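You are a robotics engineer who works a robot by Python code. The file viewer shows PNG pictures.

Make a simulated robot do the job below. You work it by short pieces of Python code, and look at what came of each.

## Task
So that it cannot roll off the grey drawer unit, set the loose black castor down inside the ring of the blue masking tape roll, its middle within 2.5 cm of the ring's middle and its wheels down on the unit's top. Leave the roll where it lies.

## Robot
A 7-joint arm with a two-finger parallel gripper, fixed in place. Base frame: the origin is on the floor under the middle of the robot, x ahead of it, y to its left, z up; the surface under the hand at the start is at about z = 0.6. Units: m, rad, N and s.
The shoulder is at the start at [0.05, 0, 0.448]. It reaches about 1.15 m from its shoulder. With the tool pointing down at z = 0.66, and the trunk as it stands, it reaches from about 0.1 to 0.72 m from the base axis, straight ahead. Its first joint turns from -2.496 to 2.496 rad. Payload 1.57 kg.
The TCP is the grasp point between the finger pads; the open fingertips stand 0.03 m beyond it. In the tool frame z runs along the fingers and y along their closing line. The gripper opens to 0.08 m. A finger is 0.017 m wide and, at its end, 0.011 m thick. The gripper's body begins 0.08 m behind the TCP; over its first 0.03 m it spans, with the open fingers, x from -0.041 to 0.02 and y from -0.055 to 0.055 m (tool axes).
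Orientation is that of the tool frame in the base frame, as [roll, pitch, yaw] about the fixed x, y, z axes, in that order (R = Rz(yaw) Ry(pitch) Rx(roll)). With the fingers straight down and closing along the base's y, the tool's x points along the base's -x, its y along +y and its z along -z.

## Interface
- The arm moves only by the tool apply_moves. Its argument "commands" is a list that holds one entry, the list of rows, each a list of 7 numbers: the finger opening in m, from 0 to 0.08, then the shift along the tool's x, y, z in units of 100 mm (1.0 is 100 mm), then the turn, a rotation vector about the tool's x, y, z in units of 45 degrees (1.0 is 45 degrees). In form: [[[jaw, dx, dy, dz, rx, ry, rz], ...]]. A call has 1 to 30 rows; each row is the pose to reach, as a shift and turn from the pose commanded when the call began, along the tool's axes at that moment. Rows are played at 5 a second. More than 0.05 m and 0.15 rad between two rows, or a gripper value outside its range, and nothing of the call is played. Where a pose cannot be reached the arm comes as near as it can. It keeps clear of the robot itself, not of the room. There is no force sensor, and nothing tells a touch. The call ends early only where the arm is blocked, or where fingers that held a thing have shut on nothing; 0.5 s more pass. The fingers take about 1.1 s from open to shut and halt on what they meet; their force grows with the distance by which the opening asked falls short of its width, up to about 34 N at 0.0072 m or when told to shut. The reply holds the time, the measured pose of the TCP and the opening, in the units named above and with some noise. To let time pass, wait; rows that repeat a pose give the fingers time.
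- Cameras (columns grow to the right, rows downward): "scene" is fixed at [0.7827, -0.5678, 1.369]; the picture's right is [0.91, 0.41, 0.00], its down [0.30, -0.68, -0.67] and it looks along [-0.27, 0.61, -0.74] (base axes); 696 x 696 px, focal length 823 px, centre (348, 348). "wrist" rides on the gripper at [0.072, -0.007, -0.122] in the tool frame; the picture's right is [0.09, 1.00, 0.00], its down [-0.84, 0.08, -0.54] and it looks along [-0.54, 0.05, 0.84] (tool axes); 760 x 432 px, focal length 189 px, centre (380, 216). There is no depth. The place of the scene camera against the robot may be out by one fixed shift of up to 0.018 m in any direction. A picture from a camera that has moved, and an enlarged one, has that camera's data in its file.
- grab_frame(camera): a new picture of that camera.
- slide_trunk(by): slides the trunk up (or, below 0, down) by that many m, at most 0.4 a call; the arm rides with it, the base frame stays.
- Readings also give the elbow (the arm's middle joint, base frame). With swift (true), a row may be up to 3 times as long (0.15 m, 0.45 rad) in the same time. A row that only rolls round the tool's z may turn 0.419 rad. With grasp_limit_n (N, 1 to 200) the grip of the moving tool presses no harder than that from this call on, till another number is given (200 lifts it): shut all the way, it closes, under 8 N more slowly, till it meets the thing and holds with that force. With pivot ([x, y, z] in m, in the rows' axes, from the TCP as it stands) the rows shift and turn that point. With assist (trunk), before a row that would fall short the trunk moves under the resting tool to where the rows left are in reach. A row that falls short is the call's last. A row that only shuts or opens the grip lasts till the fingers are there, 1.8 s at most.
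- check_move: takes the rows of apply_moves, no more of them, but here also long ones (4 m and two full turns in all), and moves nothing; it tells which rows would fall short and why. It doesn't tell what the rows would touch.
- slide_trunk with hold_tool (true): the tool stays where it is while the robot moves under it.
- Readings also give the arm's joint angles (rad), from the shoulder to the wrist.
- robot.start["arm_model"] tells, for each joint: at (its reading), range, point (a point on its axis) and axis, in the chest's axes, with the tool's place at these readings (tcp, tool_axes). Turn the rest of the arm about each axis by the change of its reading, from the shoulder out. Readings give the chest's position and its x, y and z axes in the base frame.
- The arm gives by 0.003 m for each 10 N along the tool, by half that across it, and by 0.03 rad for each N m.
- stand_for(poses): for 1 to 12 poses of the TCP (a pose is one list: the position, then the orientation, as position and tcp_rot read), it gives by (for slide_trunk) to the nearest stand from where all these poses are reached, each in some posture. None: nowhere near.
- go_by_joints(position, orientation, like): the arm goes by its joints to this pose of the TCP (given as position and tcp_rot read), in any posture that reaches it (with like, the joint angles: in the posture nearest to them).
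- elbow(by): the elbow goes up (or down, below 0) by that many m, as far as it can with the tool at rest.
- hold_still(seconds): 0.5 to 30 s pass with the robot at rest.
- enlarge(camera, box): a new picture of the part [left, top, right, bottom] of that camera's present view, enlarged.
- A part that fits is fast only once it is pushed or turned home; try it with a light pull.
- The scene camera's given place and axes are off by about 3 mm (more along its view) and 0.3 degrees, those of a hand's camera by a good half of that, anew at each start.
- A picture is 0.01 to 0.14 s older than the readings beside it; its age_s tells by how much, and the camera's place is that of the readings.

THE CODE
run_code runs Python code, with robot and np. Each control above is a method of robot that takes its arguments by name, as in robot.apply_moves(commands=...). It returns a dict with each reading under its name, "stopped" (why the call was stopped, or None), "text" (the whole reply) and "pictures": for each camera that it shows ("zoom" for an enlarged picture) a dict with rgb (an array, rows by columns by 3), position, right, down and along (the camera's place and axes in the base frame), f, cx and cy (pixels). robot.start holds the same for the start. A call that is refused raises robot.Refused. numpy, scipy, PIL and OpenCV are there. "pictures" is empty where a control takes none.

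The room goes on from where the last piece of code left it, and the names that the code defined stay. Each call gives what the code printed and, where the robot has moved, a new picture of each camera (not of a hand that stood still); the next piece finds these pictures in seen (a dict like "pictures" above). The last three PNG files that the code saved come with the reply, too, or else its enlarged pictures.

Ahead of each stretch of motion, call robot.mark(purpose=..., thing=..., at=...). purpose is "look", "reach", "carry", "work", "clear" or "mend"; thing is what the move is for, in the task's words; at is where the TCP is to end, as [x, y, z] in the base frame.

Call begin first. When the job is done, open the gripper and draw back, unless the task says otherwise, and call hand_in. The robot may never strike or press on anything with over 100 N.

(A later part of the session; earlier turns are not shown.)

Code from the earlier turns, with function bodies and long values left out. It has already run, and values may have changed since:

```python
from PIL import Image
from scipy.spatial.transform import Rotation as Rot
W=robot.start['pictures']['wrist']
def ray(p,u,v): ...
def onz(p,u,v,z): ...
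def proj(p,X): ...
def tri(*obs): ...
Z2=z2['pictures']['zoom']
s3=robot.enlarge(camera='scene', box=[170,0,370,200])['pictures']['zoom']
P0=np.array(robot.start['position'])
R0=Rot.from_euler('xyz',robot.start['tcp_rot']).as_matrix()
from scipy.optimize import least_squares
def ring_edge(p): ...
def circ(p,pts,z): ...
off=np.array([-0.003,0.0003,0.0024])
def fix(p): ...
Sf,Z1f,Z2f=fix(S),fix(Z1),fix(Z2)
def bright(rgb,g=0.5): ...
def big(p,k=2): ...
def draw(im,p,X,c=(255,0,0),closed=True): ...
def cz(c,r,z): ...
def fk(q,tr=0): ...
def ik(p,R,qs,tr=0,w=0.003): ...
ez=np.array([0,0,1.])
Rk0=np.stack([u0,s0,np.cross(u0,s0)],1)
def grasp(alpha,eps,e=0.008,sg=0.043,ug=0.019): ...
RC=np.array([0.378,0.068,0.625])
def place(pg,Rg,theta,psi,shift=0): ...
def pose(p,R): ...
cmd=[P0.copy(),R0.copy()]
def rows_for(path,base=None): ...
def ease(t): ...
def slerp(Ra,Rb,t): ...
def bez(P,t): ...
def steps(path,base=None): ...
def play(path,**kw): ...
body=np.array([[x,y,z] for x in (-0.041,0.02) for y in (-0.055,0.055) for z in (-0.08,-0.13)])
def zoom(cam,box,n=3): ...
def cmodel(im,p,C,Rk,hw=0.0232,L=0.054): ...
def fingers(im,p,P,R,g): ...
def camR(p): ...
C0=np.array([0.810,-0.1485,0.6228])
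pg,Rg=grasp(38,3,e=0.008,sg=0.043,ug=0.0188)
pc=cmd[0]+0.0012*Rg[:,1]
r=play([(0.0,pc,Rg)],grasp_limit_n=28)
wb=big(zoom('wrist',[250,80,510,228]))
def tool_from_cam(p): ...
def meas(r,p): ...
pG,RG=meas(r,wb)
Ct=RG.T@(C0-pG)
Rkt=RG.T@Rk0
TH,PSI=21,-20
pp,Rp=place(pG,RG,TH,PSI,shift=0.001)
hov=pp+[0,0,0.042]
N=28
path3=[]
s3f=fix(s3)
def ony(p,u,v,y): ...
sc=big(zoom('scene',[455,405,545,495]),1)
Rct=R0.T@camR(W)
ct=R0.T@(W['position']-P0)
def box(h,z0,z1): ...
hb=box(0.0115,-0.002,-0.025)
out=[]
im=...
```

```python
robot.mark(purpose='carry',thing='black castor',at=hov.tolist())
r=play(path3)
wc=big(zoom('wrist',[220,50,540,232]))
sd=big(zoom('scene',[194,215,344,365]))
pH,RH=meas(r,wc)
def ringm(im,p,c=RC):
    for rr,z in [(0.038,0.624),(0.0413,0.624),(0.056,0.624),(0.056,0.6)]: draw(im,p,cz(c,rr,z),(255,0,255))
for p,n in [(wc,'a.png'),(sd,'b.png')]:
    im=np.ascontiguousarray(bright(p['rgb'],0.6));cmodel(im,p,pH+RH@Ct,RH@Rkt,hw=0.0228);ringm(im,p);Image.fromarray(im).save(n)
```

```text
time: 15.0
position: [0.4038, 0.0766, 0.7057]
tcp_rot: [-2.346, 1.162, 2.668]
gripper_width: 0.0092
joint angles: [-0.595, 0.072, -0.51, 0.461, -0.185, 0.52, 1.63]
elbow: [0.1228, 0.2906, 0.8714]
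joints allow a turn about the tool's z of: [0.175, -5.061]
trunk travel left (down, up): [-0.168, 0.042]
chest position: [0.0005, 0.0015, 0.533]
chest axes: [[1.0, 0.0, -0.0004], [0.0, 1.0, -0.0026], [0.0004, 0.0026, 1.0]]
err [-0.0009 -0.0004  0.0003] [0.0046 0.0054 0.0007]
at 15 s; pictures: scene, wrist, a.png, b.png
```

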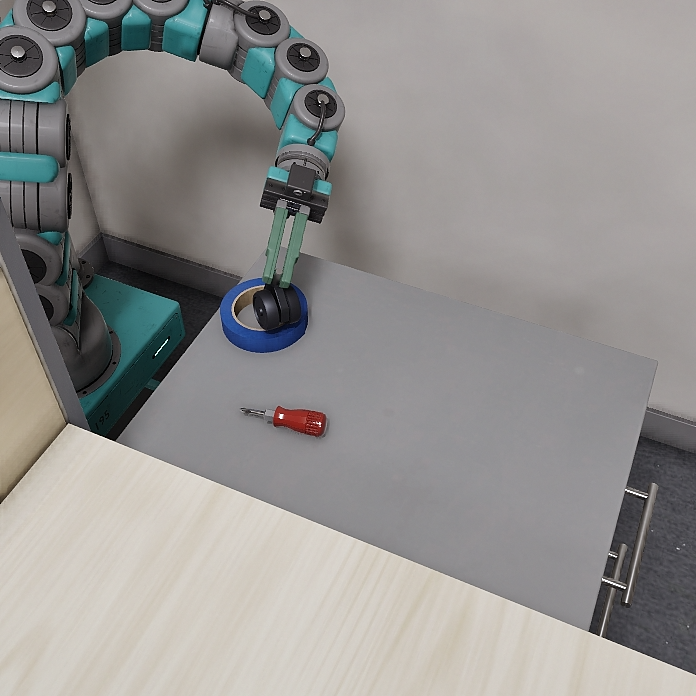

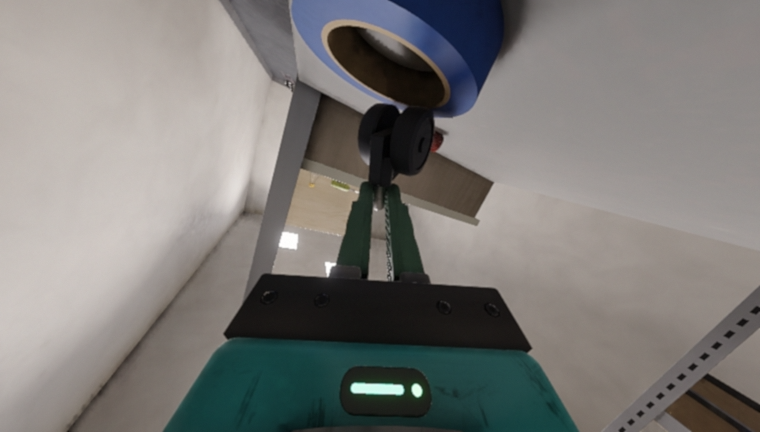

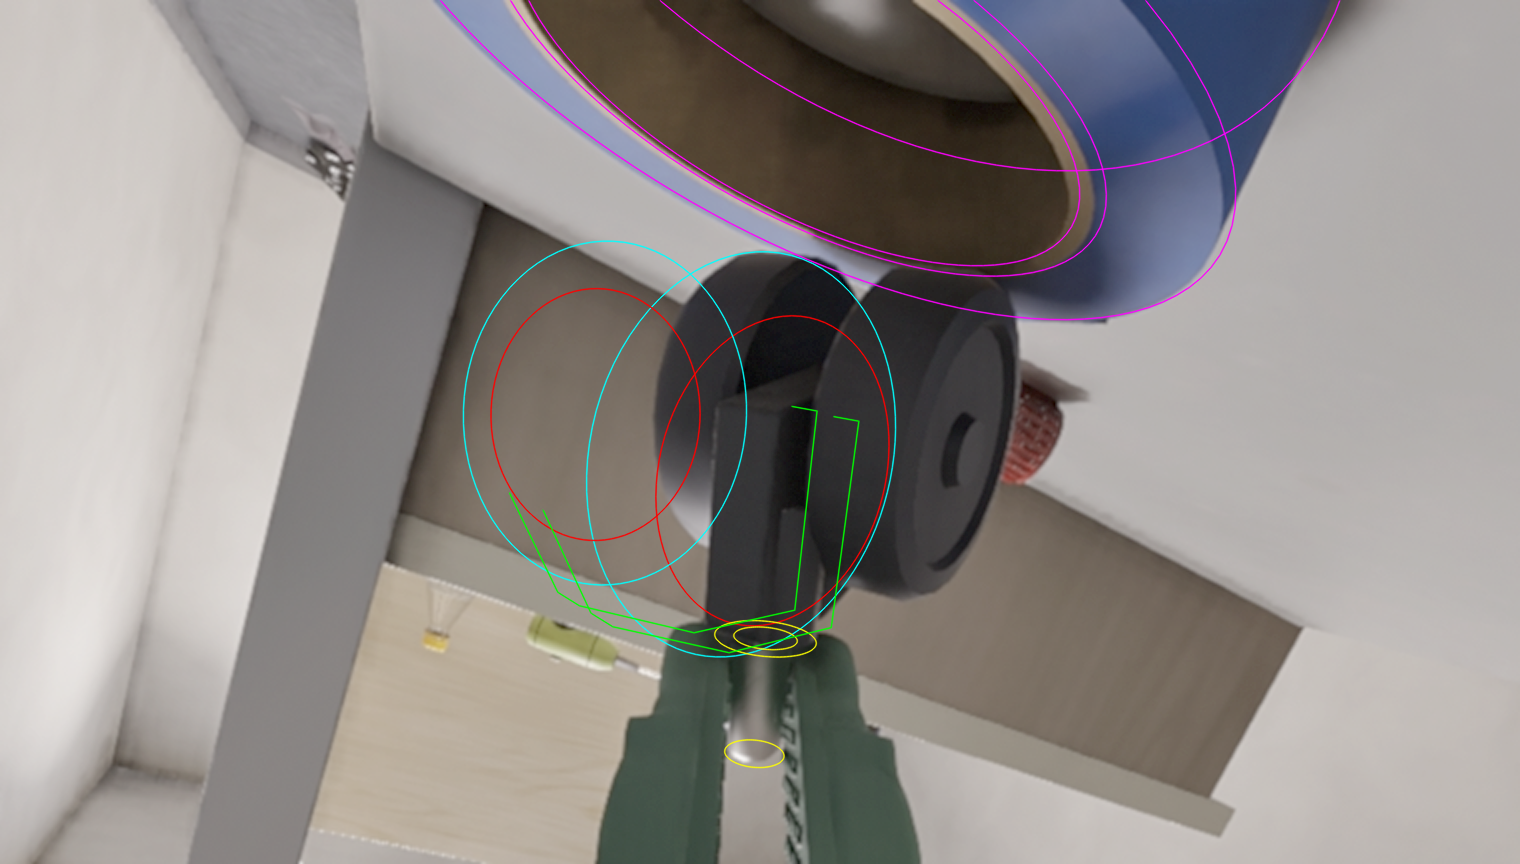

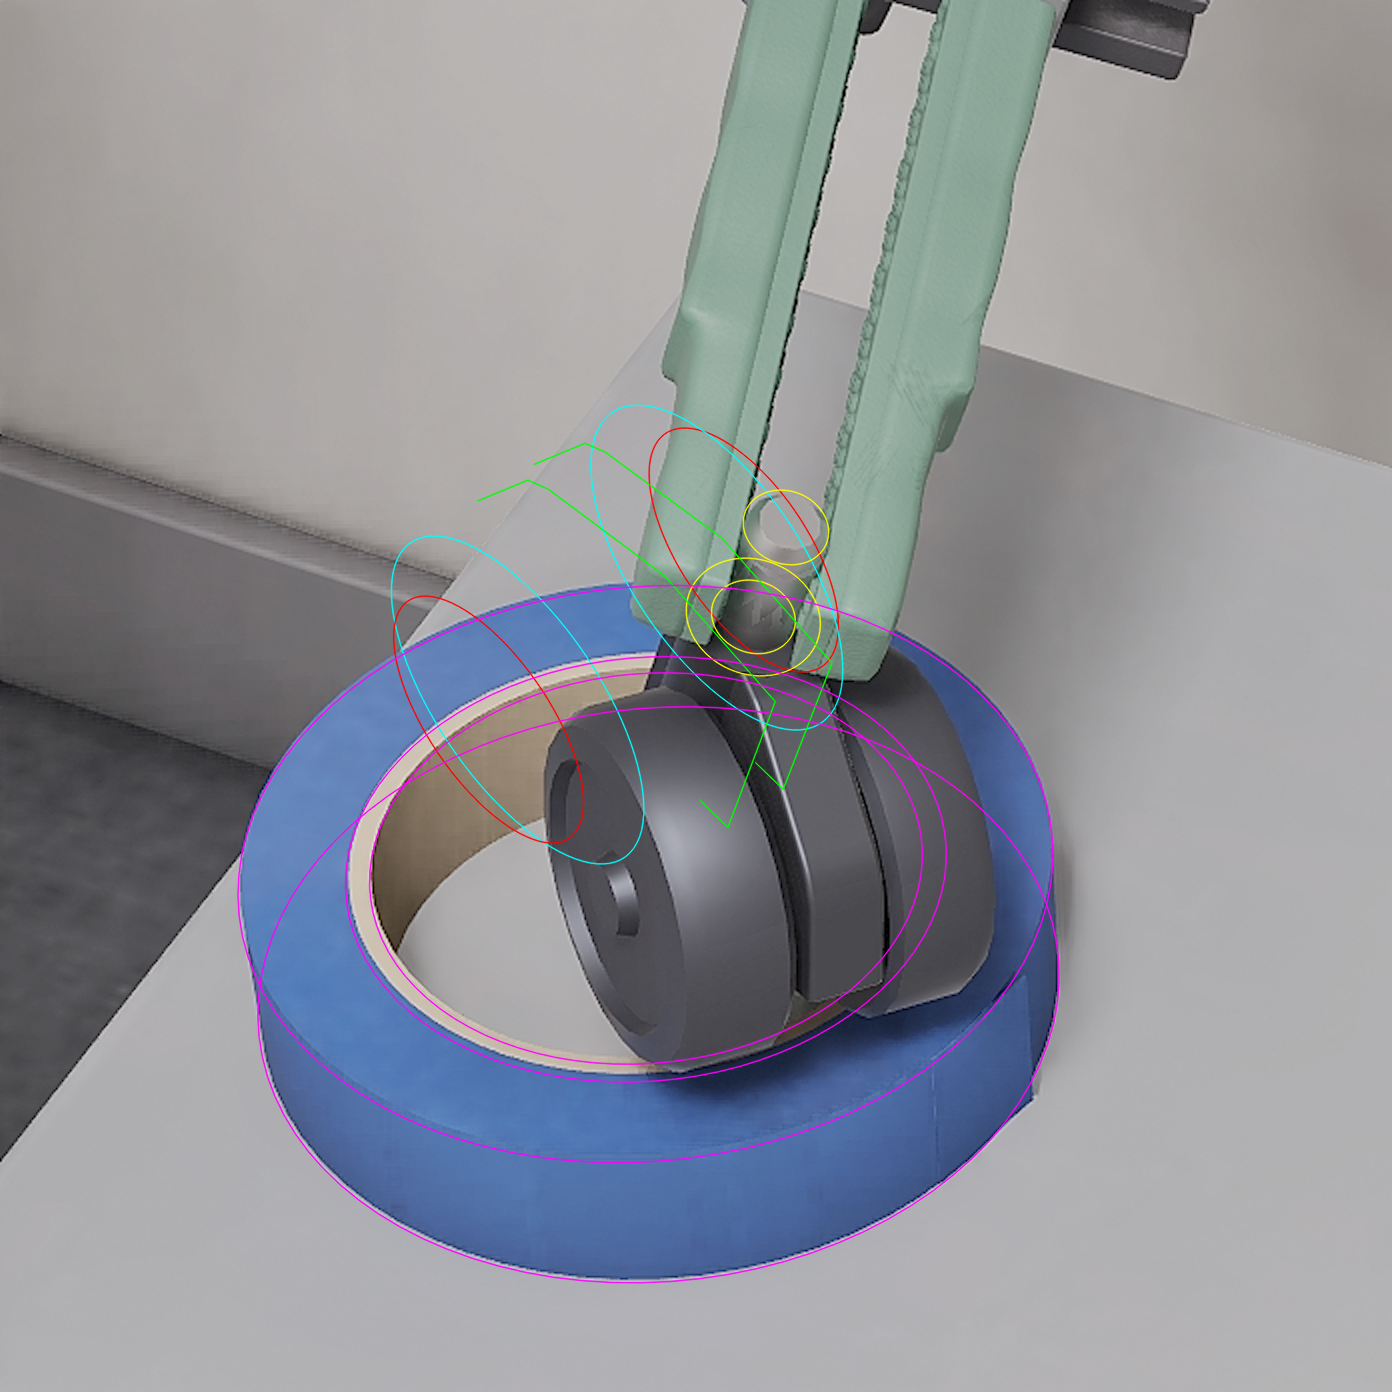

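```python
wd=big(zoom('wrist',[295,100,495,214]))
se=big(zoom('scene',[238,260,318,340]))
stem=np.array([0.0188,0.043,0])
def kpose(x):
    Rk=Rot.from_rotvec(x[4:7]).as_matrix()@Rkt@Rot.from_rotvec([0,x[0],0]).as_matrix()
    return Ct+Rkt@stem+x[1:4]-Rk@stem,Rk
obs=[(wc,[0,0,-0.0228],(968,452)),(wc,[0.0295,-0.0043,0.005],(716,405)),(wc,[0.0295,-0.0043,-0.005],(772,411)),(sd,[0,0,0.0228],(598,897)),(sd,[-0.0243,0.0059,0.005],(808,1001)),(sd,[-0.0243,0.0059,-0.005],(884,985))]
def f(x):
    c,Rk=kpose(x)
    return np.r_[np.concatenate([proj(p,pH+RH@(c+Rk@np.array(X)))[0]-uv for p,X,uv in obs])/5,x[1:4]/0.001,x[4:7]/0.02]
sol=least_squares(f,[2.2,0,0,0,0,0,0]);print(sol.x,sol.fun)
Ct2,Rkt2=kpose(sol.x);print(Ct2,Rkt2,RH@Rkt2,pH+RH@Ct2,sep='\n')
for p,n in [(wd,'a.png'),(se,'b.png')]:
    im=np.ascontiguousarray(bright(p['rgb'],0.5));cmodel(im,p,pH+RH@Ct2,RH@Rkt2,hw=0.0228);Image.fromarray(im).save(n)
we=big(zoom('wrist',[280,0,510,130]))
im=np.ascontiguousarray(bright(we['rgb'],0.6));ringm(im,we);Image.fromarray(im).save('c.png')
```

```text
[ 4.5934  0.0062  0.0031  0.0217  0.0047 -0.5758 -0.1135] [-10.7392  -8.3726  -0.5116  -1.4056  -4.7491   0.5101   4.3103   1.9543
   7.2427 -14.8508   1.8491  -3.3167   6.1653   3.0662  21.6848   0.2341
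 -28.7894  -5.6743]
[0.0491 0.0104 0.0586]
[[-0.4969 -0.7997  0.3369]
 [-0.6728  0.1098 -0.7316]
 [ 0.5481 -0.5902 -0.5927]]
[[-0.2984  0.2374 -0.9244]
 [-0.8161  0.4388  0.3761]
 [ 0.4949  0.8667  0.0628]]
[0.4101 0.0343 0.6419]
at 15 s; pictures: a.png, b.png, c.png
```

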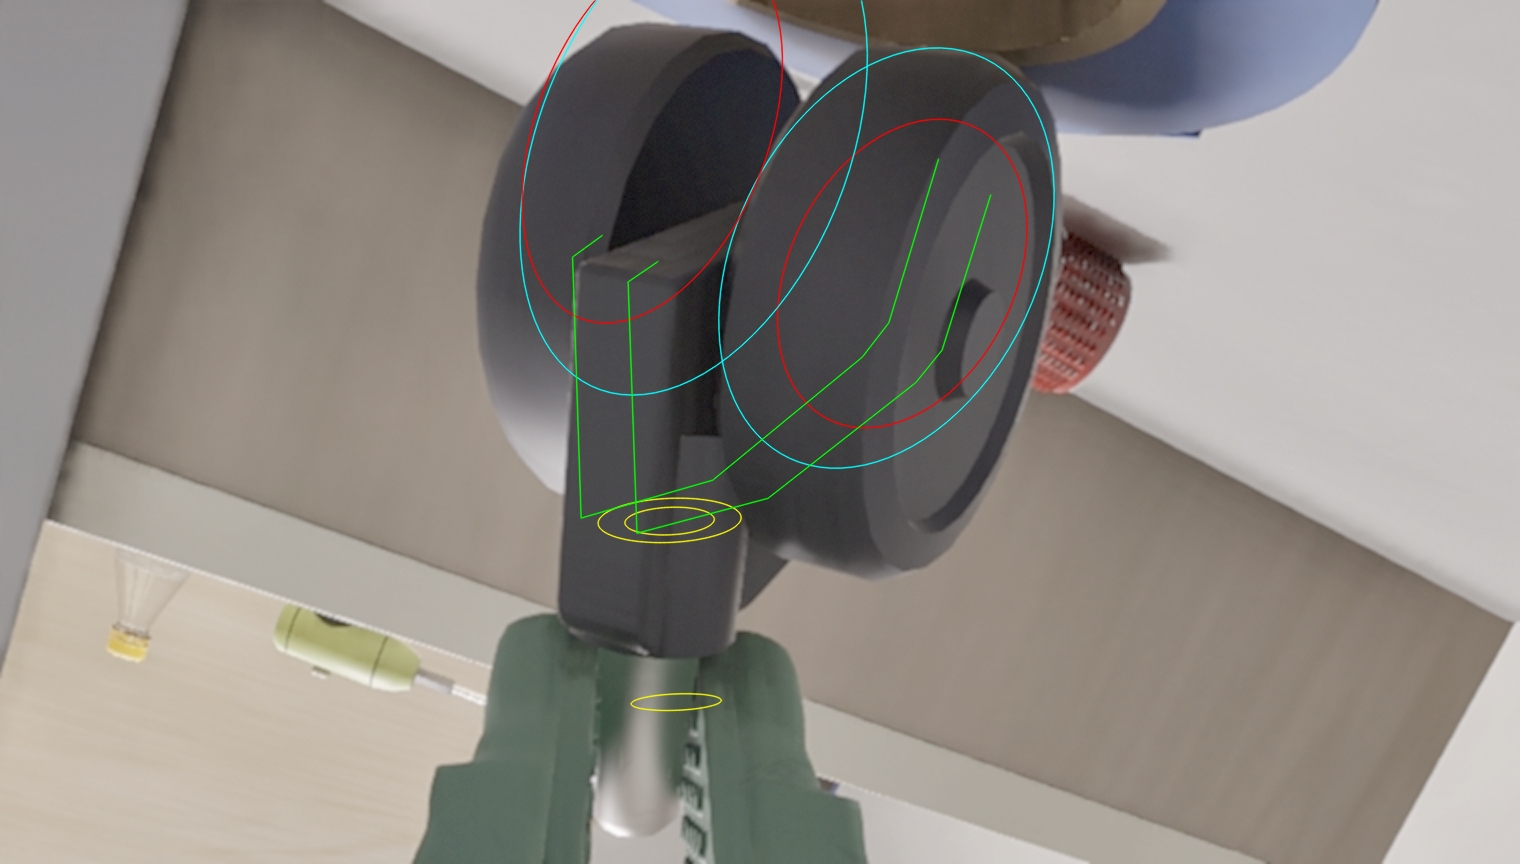

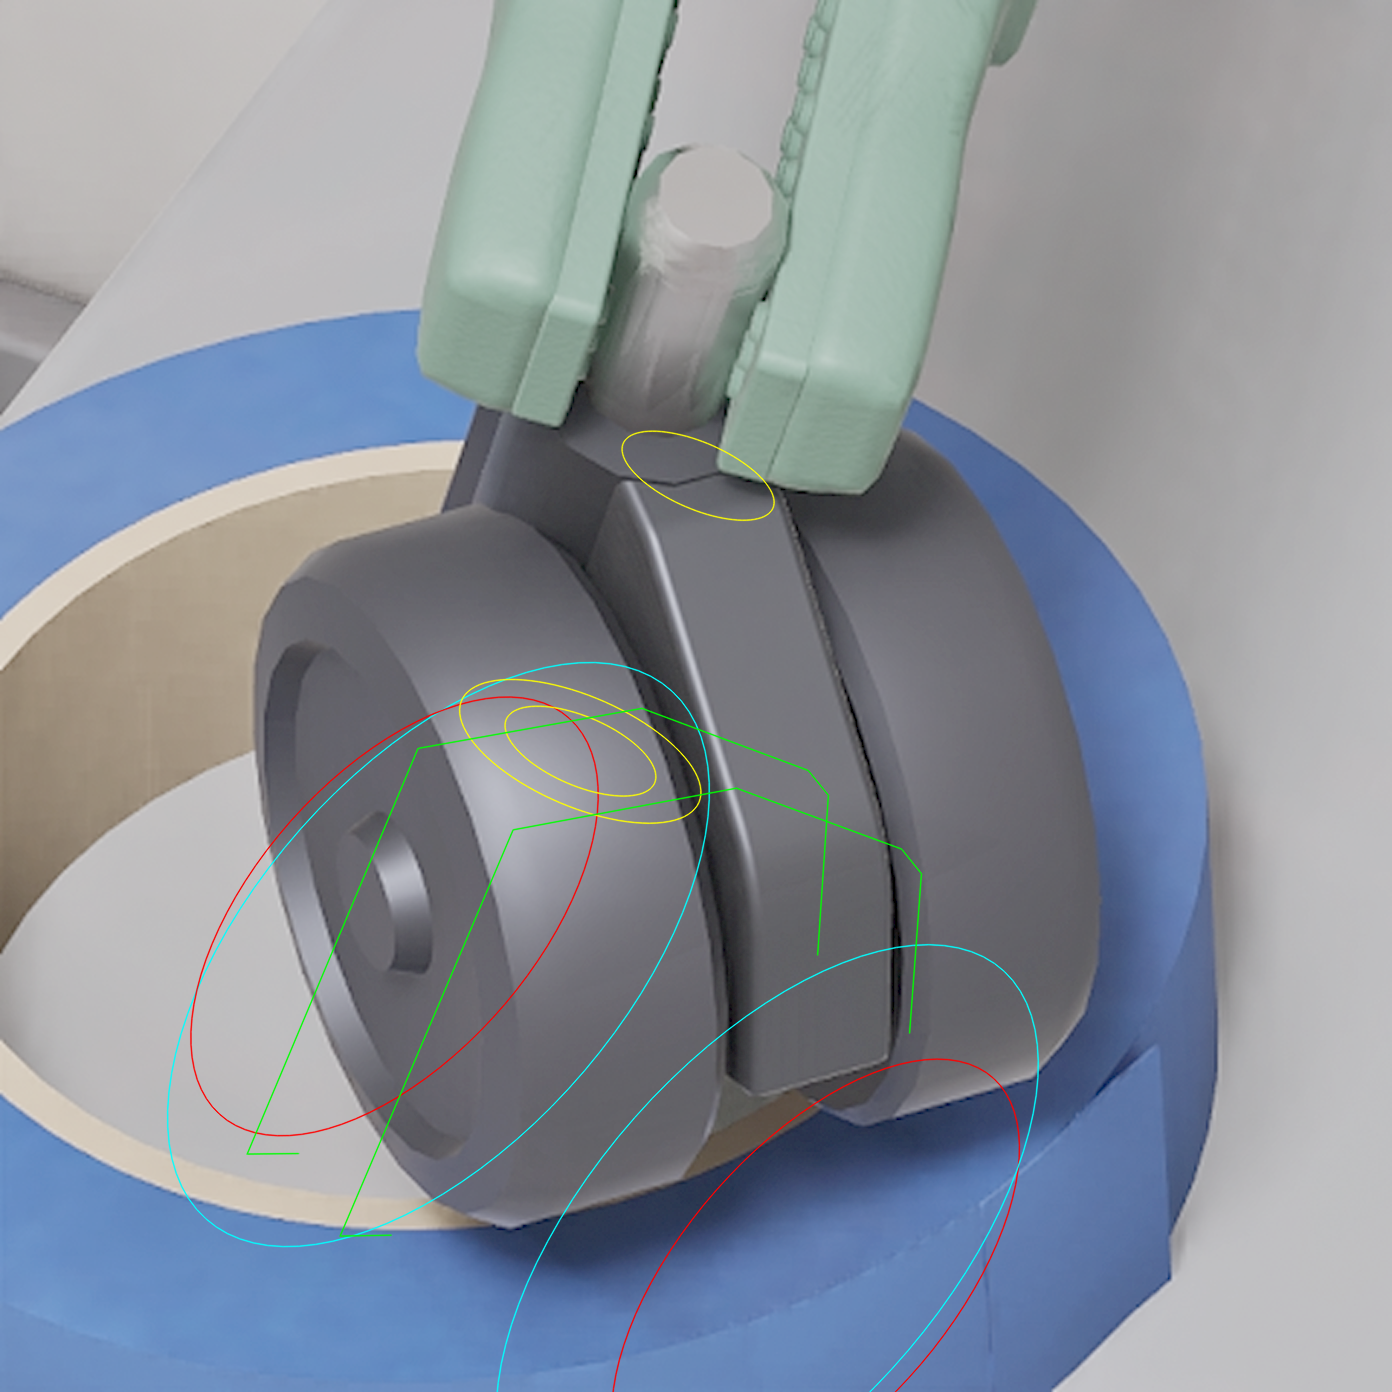

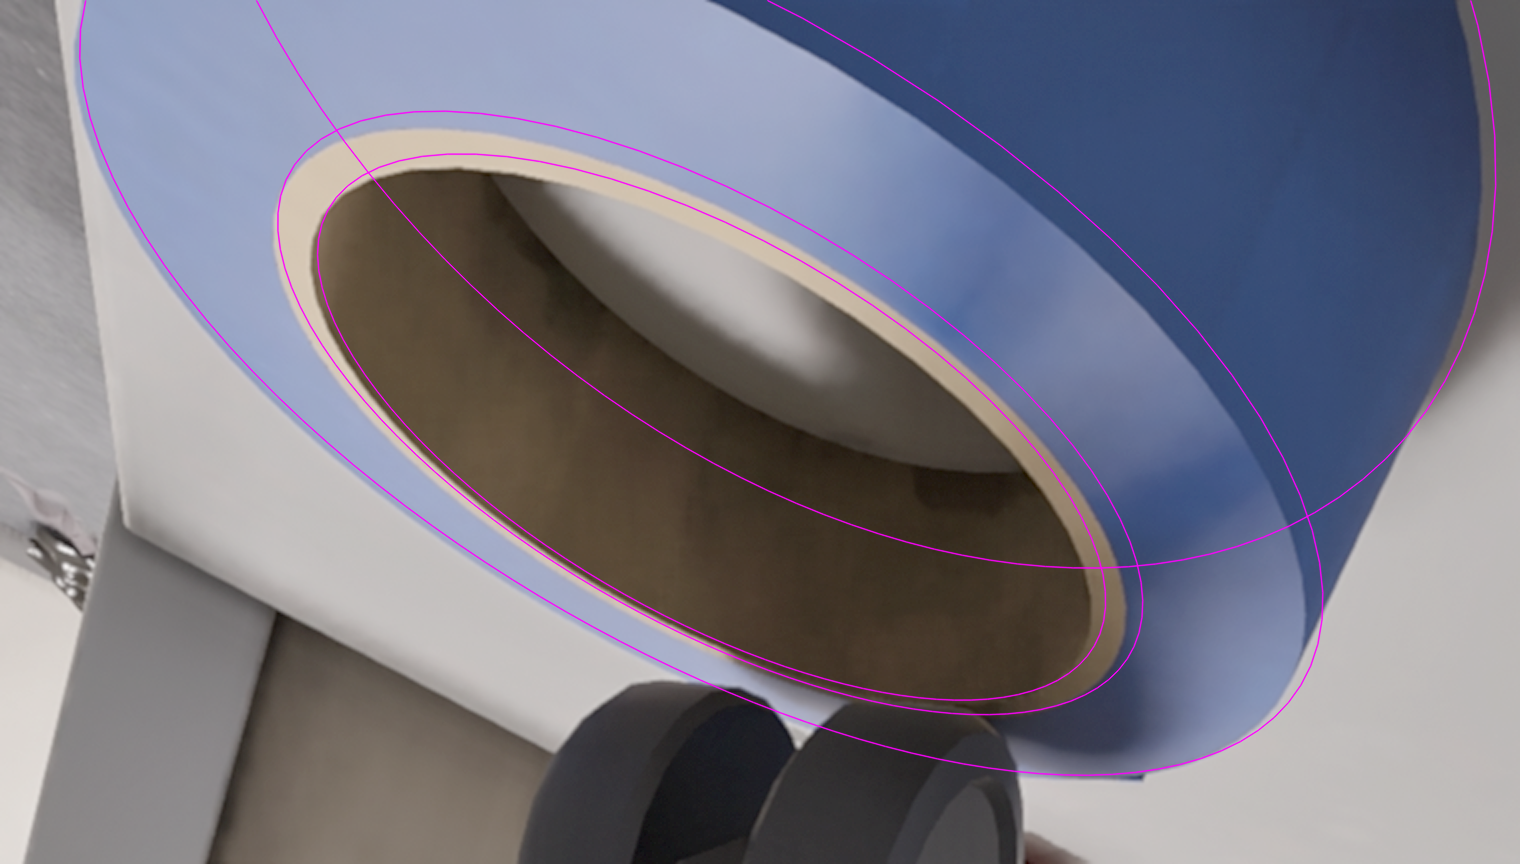

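```python
obs=[(wd,[0,0,0.0228],(984,344)),(wd,[0.0295,-0.0043,-0.0055],(578,262)),(wd,[0.0295,-0.0043,0.0055],(672,274)),(se,[0,0,-0.0228],(368,895)),(se,[-0.0243,0.0059,-0.0055],(745,1095)),(se,[-0.0243,0.0059,0.0055],(892,1056))]
def f(x):
    c,Rk=kpose(x)
    return np.r_[np.concatenate([proj(p,pH+RH@(c+Rk@np.array(X))+(x[7:10] if p is se else 0))[0]-uv for p,X,uv in obs])/5,x[1:4]/0.001,x[4:7]/0.02,x[7:10]/0.002]
sol=least_squares(f,[-2.6,0,0,0,0,0,0,0,0,0]);print(sol.x,sol.fun)
Ct2,Rkt2=kpose(sol.x);print(Ct2,Rkt2,RH@Rkt2,pH+RH@Ct2,sep='\n')
for p,n in [(wd,'a.png'),(se,'b.png')]:
    im=np.ascontiguousarray(bright(p['rgb'],0.5));cmodel(im,p,pH+RH@Ct2+(sol.x[7:10] if p is se else 0),RH@Rkt2,hw=0.0228);Image.fromarray(im).save(n)
core=[(274,228),(300,165),(350,137),(430,128),(560,148),(700,198),(850,280),(980,378),(1075,480),(1118,565),(1127,615),(1110,670),(1070,700),(700,648),(550,565),(400,440),(310,330)]
for z in (0.623,0.624,0.625,0.626): print(z,circ(we,core,z),circ(dict(Z2f,position=Z2f['position']-sol.x[7:10]),ring_edge(Z2)[1],z))
```

```text
[-3.4697  0.0017  0.     -0.0003  0.     -0.0045 -0.0004  0.0005  0.0002
  0.0006] [-1.3283 -1.2317 -0.2004  0.2739  1.3141  1.4443  0.7279  1.3532  0.0526
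 -0.4894 -0.8264 -0.8255  1.6768  0.0319 -0.3204  0.0004 -0.226  -0.0188
  0.2462  0.1013  0.302 ]
[0.0428 0.0097 0.0399]
[[ 0.0497 -0.9981  0.0372]
 [-0.5517  0.0036  0.834 ]
 [-0.8326 -0.062  -0.5505]]
[[-0.7191  0.3405  0.6058]
 [ 0.6049 -0.1223  0.7868]
 [ 0.342   0.9323 -0.118 ]]
[0.4071 0.0504 0.6531]
0.623 (array([0.3789, 0.0634, 0.042 ]), np.float64(0.0003611202562515867)) (array([0.377 , 0.0691, 0.0411]), np.float64(7.725287943906058e-05))
0.624 (array([0.3782, 0.066 , 0.0412]), np.float64(0.0003542286483078588)) (array([0.3775, 0.0683, 0.041 ]), np.float64(7.714957202500346e-05))
0.625 (array([0.3775, 0.0686, 0.0404]), np.float64(0.0003473370403641234)) (array([0.378 , 0.0674, 0.041 ]), np.float64(7.704626461094807e-05))
0.626 (array([0.3768, 0.0713, 0.0396]), np.float64(0.00034044543242039337)) (array([0.3786, 0.0666, 0.0409]), np.float64(7.69429571968951e-05))
at 15 s; pictures: a.png, b.png
```

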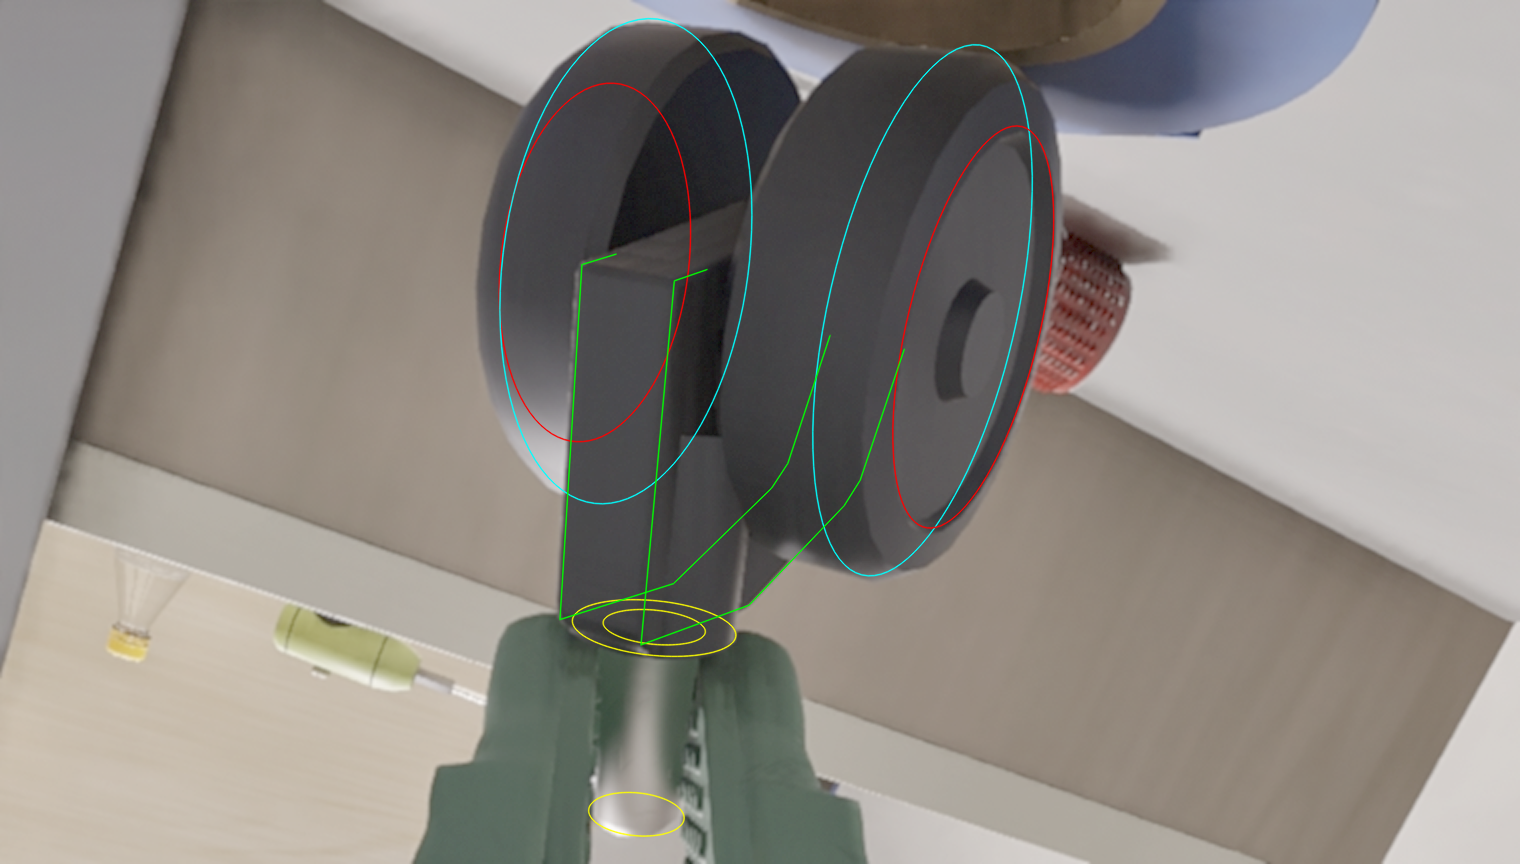

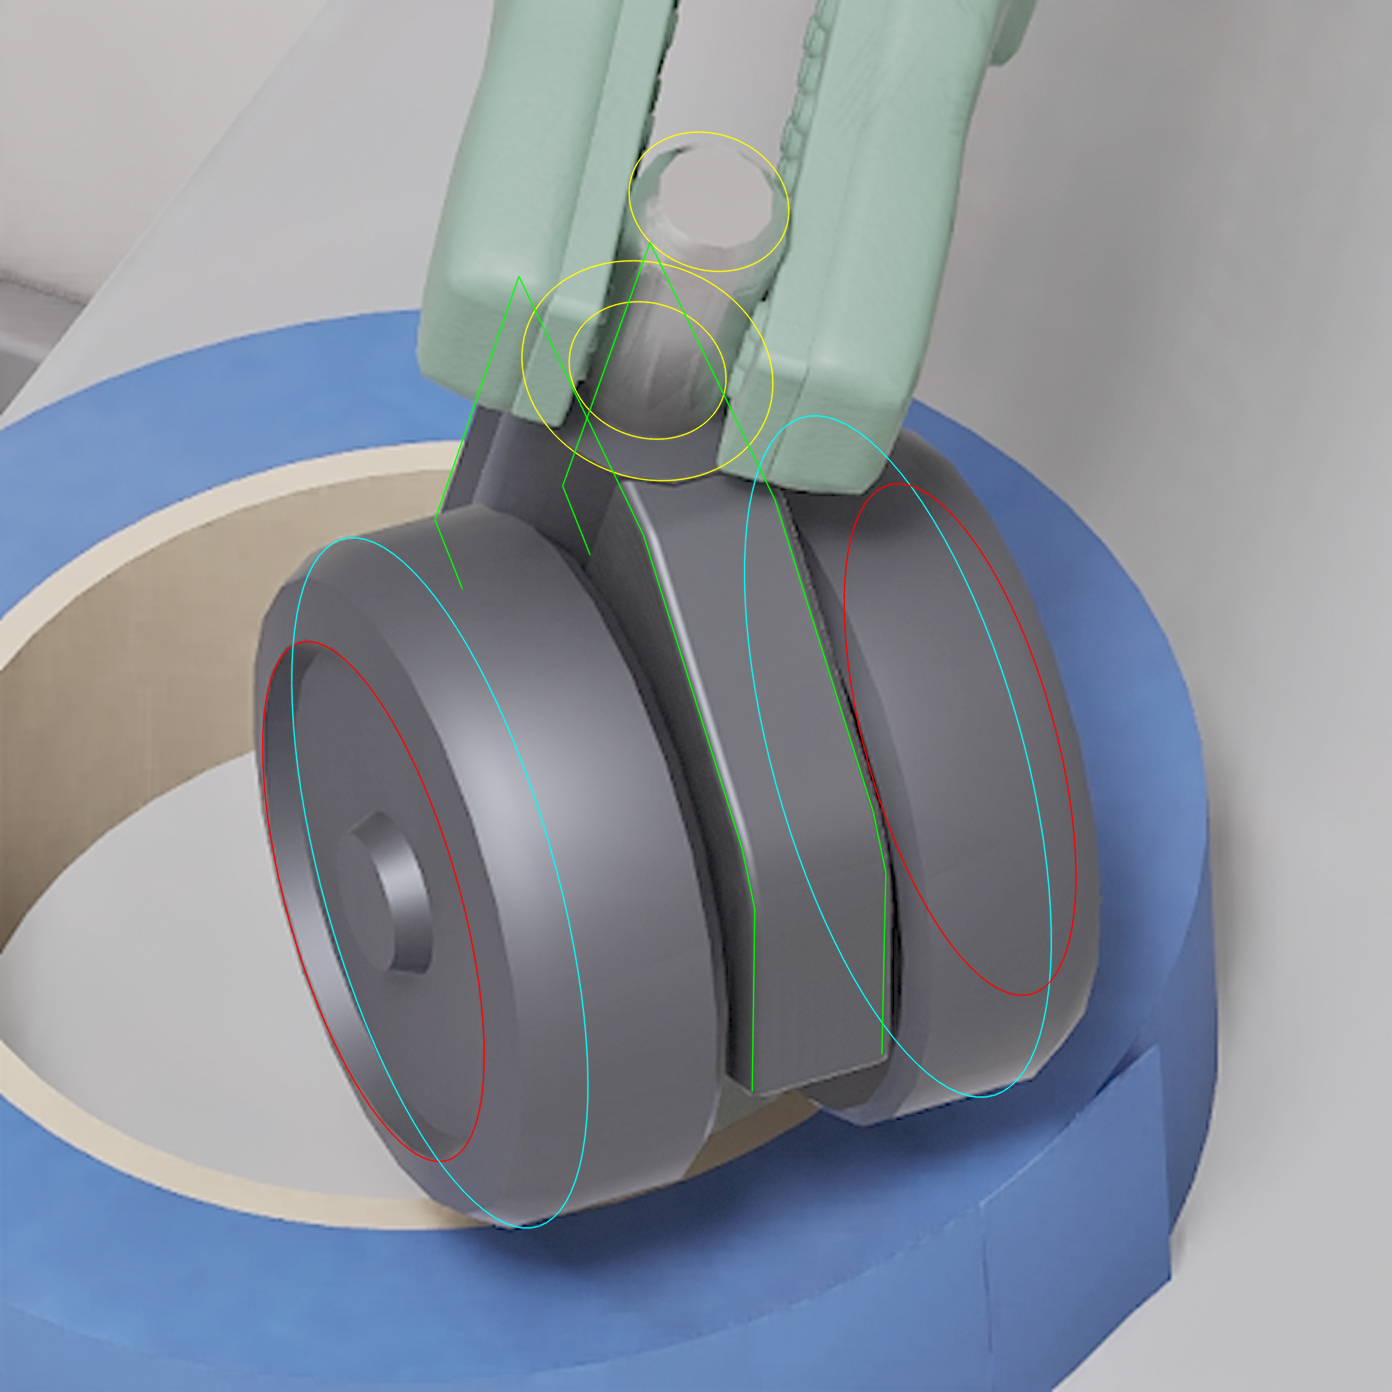

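```python
RC=np.array([0.378,0.0675,0.625])
def level(Rtool,Rk_t,theta):
    Rk=Rtool@Rk_t
    w=Rk[:,2].copy();w[2]=0;w/=np.linalg.norm(w)
    f_=np.cross(ez,w);t=np.radians(theta)
    Rn=np.stack([np.cos(t)*f_-np.sin(t)*ez,np.sin(t)*f_+np.cos(t)*ez,w],1)
    return Rn@Rk_t.T
R2=level(RH,Rkt2,-14)
dR=RH@cmd[1].T;dp=pH-cmd[0]
R2c=dR.T@R2
p2=RC-R2@Ct2
X=p2+hb@R2.T;print(p2,R2,X[X[:,2].argmin()],Rot.from_matrix(R2@RH.T).magnitude())
c_start=cmd[0]+cmd[1]@Ct2;c_end=(p2-dp)+R2c@Ct2+[0,0,0.025]
path4=[]
for i in range(1,9):
    t=ease(i/8);R=slerp(cmd[1],R2c,t)
    c=bez([c_start,c_start+[-0.004,0.002,0.007],c_end+[0.002,-0.001,0.010],c_end],t)
    path4.append((0.0,c-R@Ct2,R))
ck=robot.check_move(commands=[rows_for(path4+[(0,p2-dp,R2c),(0.06,p2-dp+[0,0,0.08]-0.03*R2[:,2],R2c)])])['text'];print(ck)
assert ck.startswith('every')
robot.mark(purpose='carry',thing='black castor',at=path4[-1][1].tolist())
r=play(path4)
wd=big(zoom('wrist',[250,60,530,219]))
se=big(zoom('scene',[214,250,314,350]))
pH,RH=meas(r,wd);print(pH+RH@Ct2,RH@Rkt2)
for p,n in [(wd,'a.png'),(se,'b.png')]:
    im=np.ascontiguousarray(bright(p['rgb'],0.5));cmodel(im,p,pH+RH@Ct2+(sol.x[7:10] if p is se else 0),RH@Rkt2,hw=0.0228);ringm(im,p,RC);Image.fromarray(im).save(n)
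```

```text
[0.3662 0.0921 0.6776] [[-0.2069  0.9336  0.2924]
 [ 0.2062  0.3338 -0.9198]
 [-0.9564 -0.13   -0.2615]] [0.3082 0.2387 0.6202] 0.15960670968572735
every row is in reach
time: 17.8
position: [0.3652, 0.0909, 0.7019]
tcp_rot: [-2.679, 1.283, 2.36]
gripper_width: 0.0092
joint angles: [-0.908, 0.08, -0.283, 0.503, -0.494, 0.559, 2.101]
elbow: [0.114, 0.2664, 0.9197]
joints allow a turn about the tool's z of: [0.0, -5.411]
trunk travel left (down, up): [-0.168, 0.042]
chest position: [0.0004, 0.0015, 0.5328]
chest axes: [[1.0, 0.0, -0.0002], [0.0, 1.0, -0.0026], [0.0002, 0.0026, 1.0]]
err [-0.002  -0.0017 -0.    ] [-0.0023 -0.0008 -0.0002]
[0.378  0.0659 0.6497] [[-0.7703  0.1862  0.6099]
 [ 0.5933 -0.1415  0.7925]
 [ 0.2339  0.9723 -0.0015]]
at 18 s; pictures: scene, wrist, a.png, b.png
```

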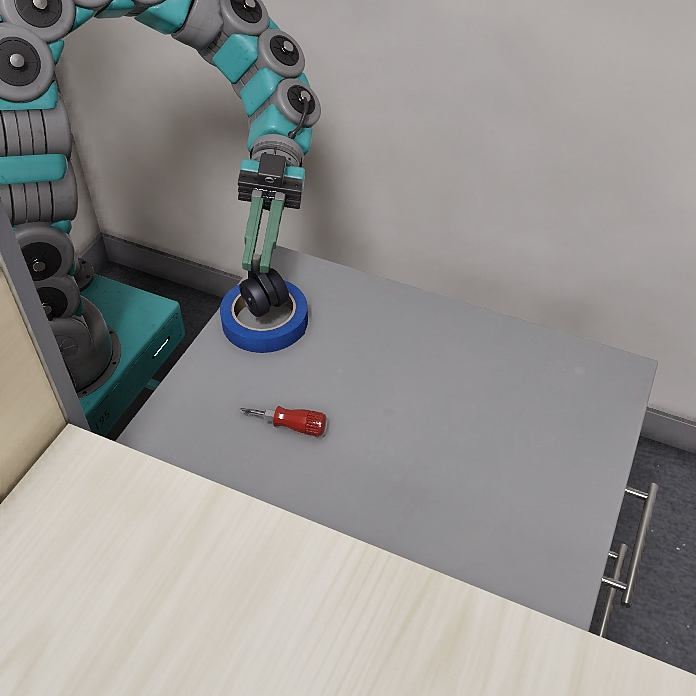

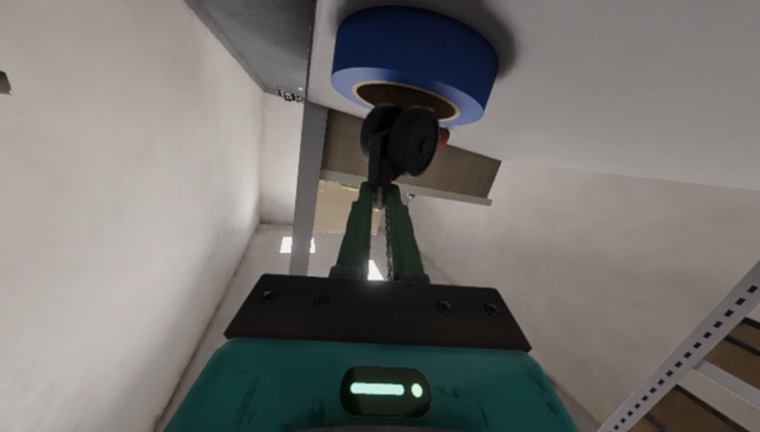

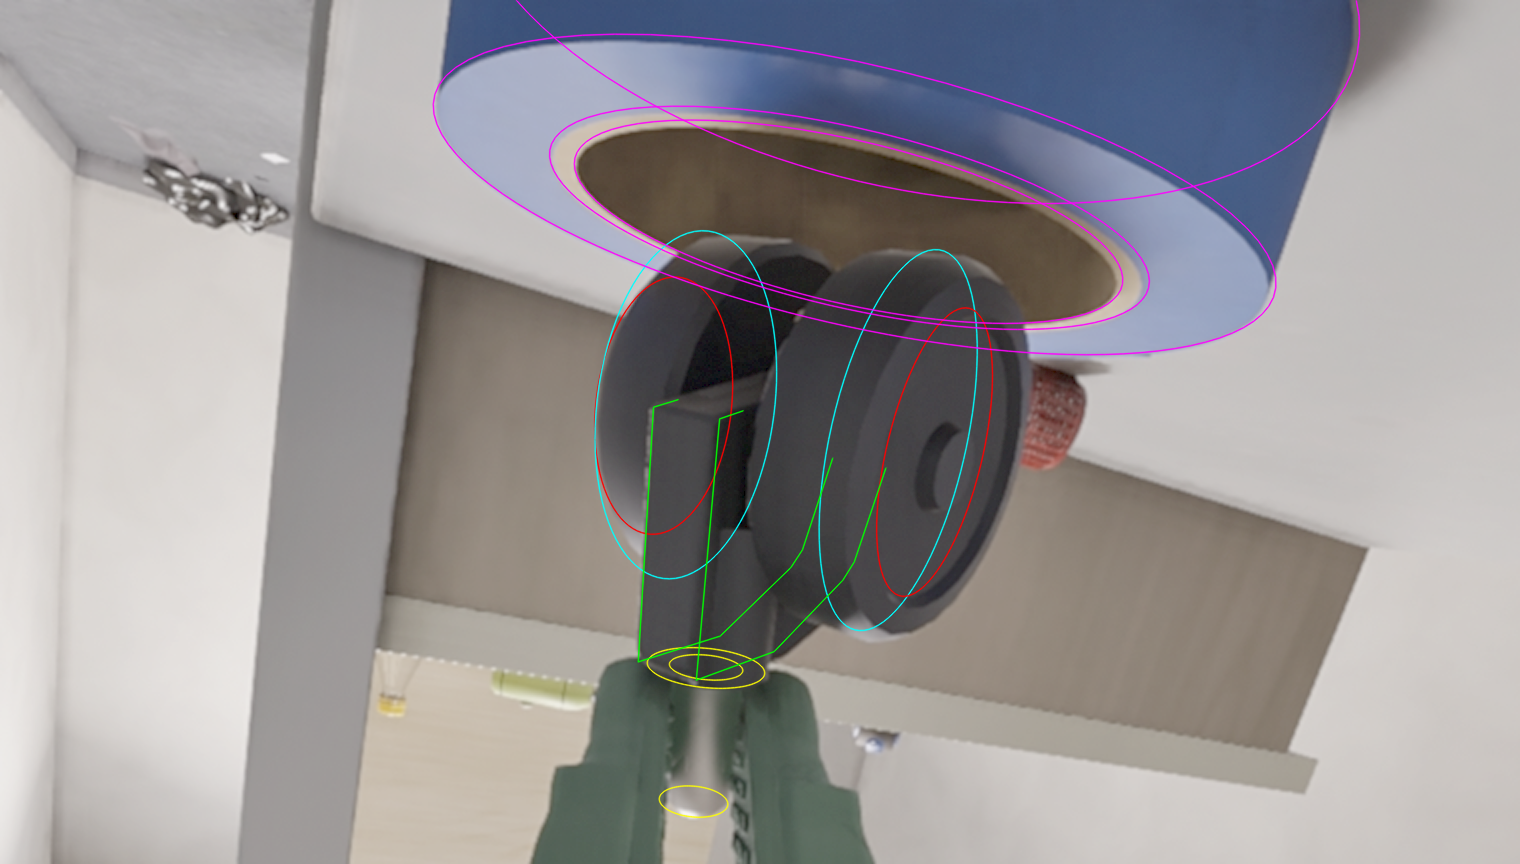

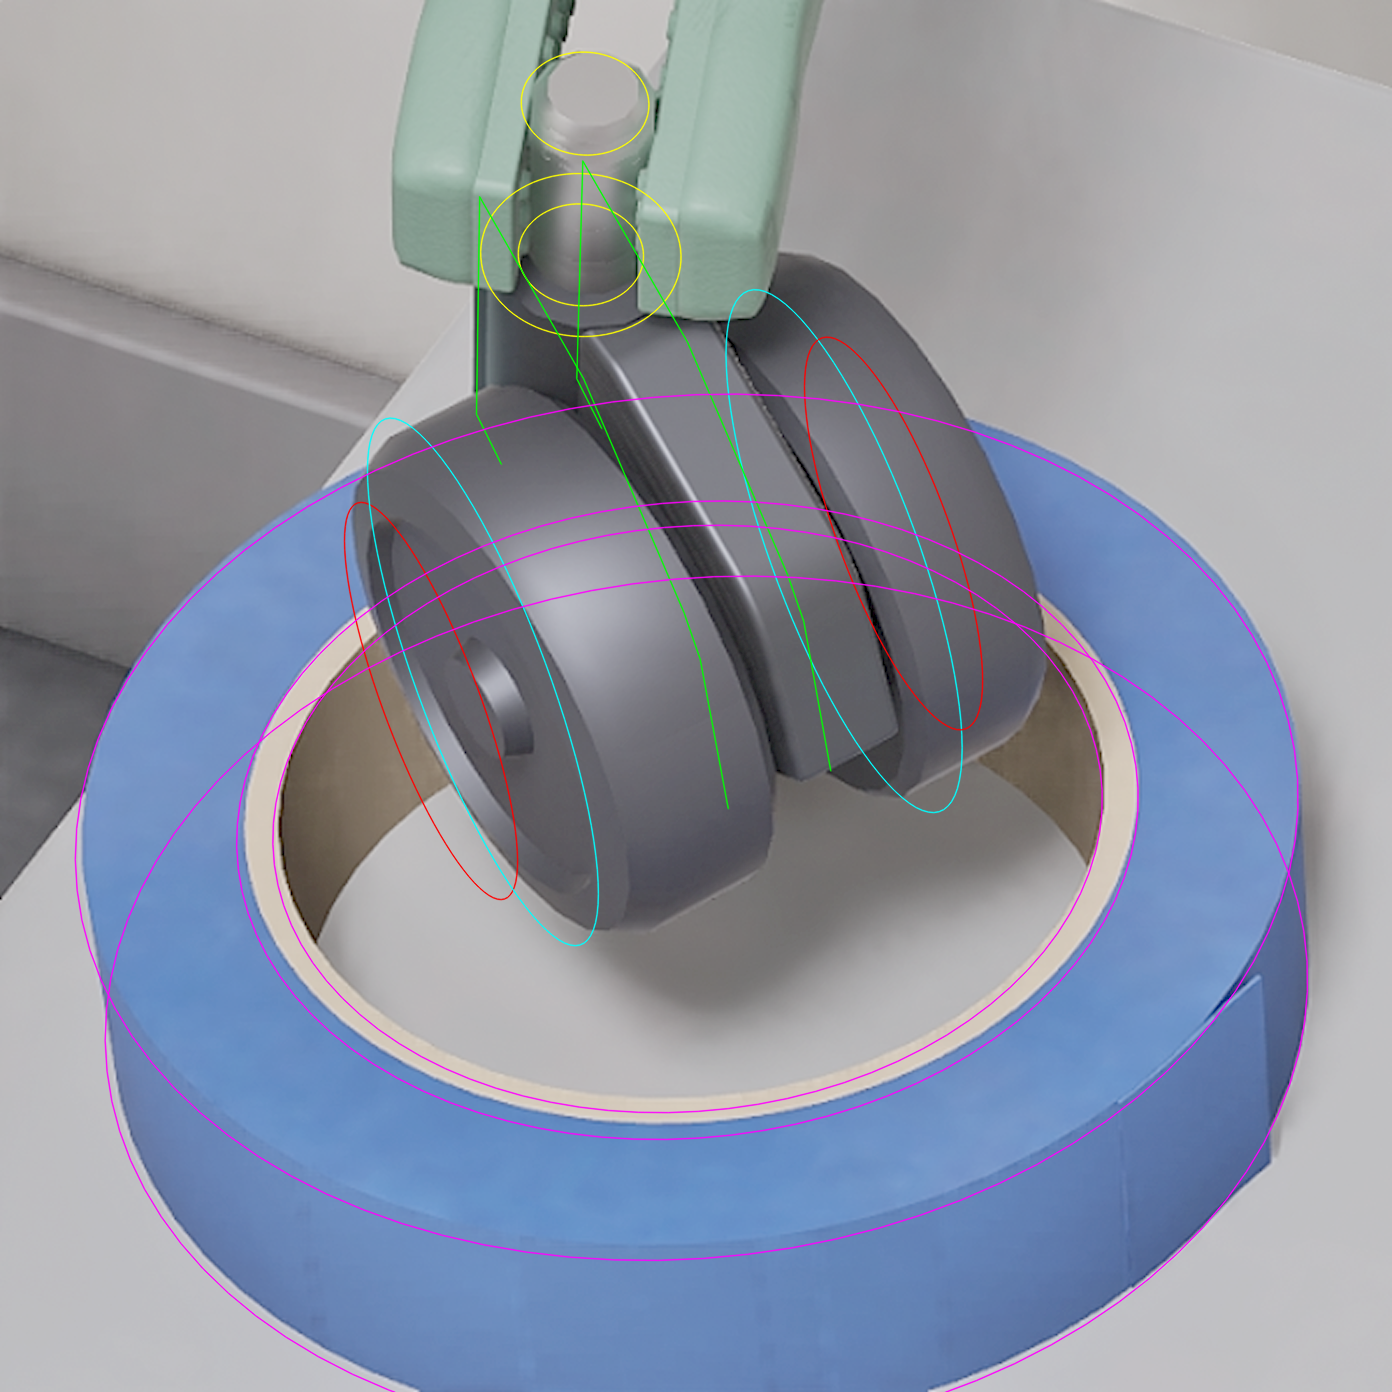

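```python
obs=[(wd,[0,0,0.0228],(953,469)),(wd,[0.0295,-0.0043,-0.0055],(647,408)),(wd,[0.0295,-0.0043,0.0055],(708,414)),(se,[0,0,-0.0228],(476,703)),(se,[-0.0243,0.0059,-0.0055],(799,780)),(se,[-0.0243,0.0059,0.0055],(898,732))]
sol=least_squares(f,sol.x);print(sol.x,sol.fun)
Ct3,Rkt3=kpose(sol.x);print(RH@Rkt3,pH+RH@Ct3,sep='\n')
core2=[(551,155),(580,128),(650,113),(750,114),(850,130),(950,158),(1050,202),(1120,250),(1142,285),(1120,315),(1050,329),(650,250),(590,207)]
for z in (0.624,0.6245,0.625): print(z,circ(wd,core2,z),circ(dict(Z2f,position=Z2f['position']-sol.x[7:10]),ring_edge(Z2)[1],z))
cnow=pH+RH@Ct3
goal=np.array([0.378,0.0672,0.6252])
d=goal-cnow;print(d)
path5=[(0.0,bez([cmd[0],cmd[0]+d*[1,1,0.25],cmd[0]+d*[1,1,0.7],cmd[0]+d],ease(i/8)),cmd[1]) for i in range(1,9)]
print(robot.check_move(commands=[rows_for(path5)])['text'])
```

```text
[-3.3276  0.0014  0.0006 -0.0004  0.0002 -0.0037 -0.0044  0.0004  0.0009
  0.0009] [-1.1591 -0.499   0.0231 -0.1093  0.6779  1.2996  0.8471  0.8302 -0.9278
  0.2728  0.0066 -0.981   1.3833  0.5669 -0.364   0.0121 -0.1851 -0.2207
  0.1926  0.4521  0.4378]
[[-0.8483  0.1903  0.4942]
 [ 0.4746 -0.1409  0.8689]
 [ 0.2349  0.9716  0.0292]]
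[0.3798 0.0682 0.65  ]
0.624 (array([0.3785, 0.0656, 0.0414]), np.float64(0.0007185218271658076)) (array([0.3778, 0.0673, 0.041 ]), np.float64(7.712151428506178e-05))
0.6245 (array([0.3777, 0.0675, 0.0409]), np.float64(0.0007096071642977529)) (array([0.378 , 0.0669, 0.041 ]), np.float64(7.706986057803196e-05))
0.625 (array([0.3768, 0.0694, 0.0404]), np.float64(0.0007006925014296876)) (array([0.3783, 0.0665, 0.041 ]), np.float64(7.701820687100412e-05))
[-0.0018 -0.001  -0.0248]
every row is in reach
at 18 s; pictures: scene, wrist
```

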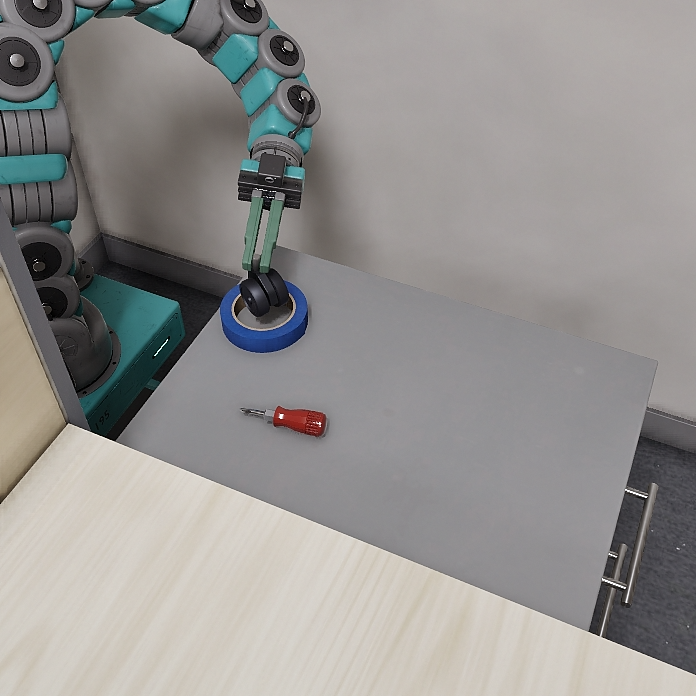

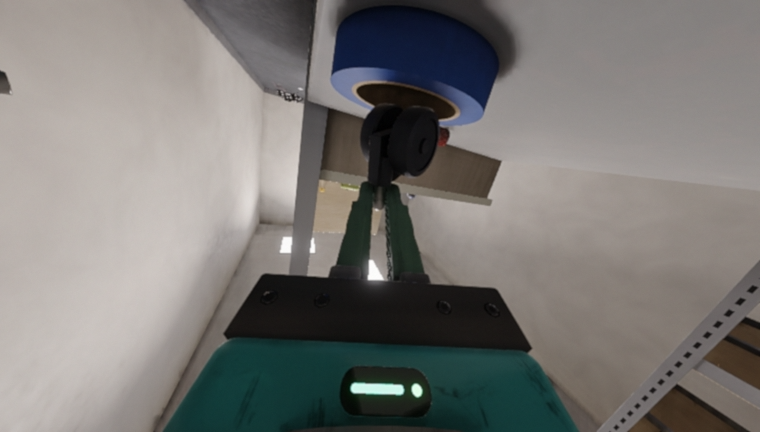

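```python
robot.mark(purpose='carry',thing='black castor',at=path5[-1][1].tolist())
r=play(path5)
wd=big(zoom('wrist',[250,60,530,219]))
se=big(zoom('scene',[214,255,314,355]))
pH,RH=meas(r,wd);print(pH+RH@Ct3,RH@Rkt3)
for p,n in [(wd,'a.png'),(se,'b.png')]:
    im=np.ascontiguousarray(bright(p['rgb'],0.5));cmodel(im,p,pH+RH@Ct3+(sol.x[7:10] if p is se else 0),RH@Rkt3,hw=0.0228);Image.fromarray(im).save(n)
```

```text
time: 19.6
position: [0.3645, 0.09, 0.6778]
tcp_rot: [-2.675, 1.282, 2.363]
gripper_width: 0.0092
joint angles: [-0.913, 0.093, -0.297, 0.513, -0.454, 0.539, 2.142]
elbow: [0.1141, 0.2773, 0.9043]
joints allow a turn about the tool's z of: [0.0, -5.411]
trunk travel left (down, up): [-0.168, 0.042]
chest position: [0.0005, 0.0015, 0.5328]
chest axes: [[1.0, 0.0, -0.0003], [0.0, 1.0, -0.0026], [0.0003, 0.0026, 1.0]]
err [-0.0009 -0.0016  0.0006] [-0.0024  0.0007 -0.0011]
[0.3786 0.0677 0.626 ] [[-0.8477  0.1907  0.495 ]
 [ 0.4755 -0.1404  0.8684]
 [ 0.2351  0.9716  0.0283]]
at 20 s; pictures: scene, wrist, a.png, b.png
```

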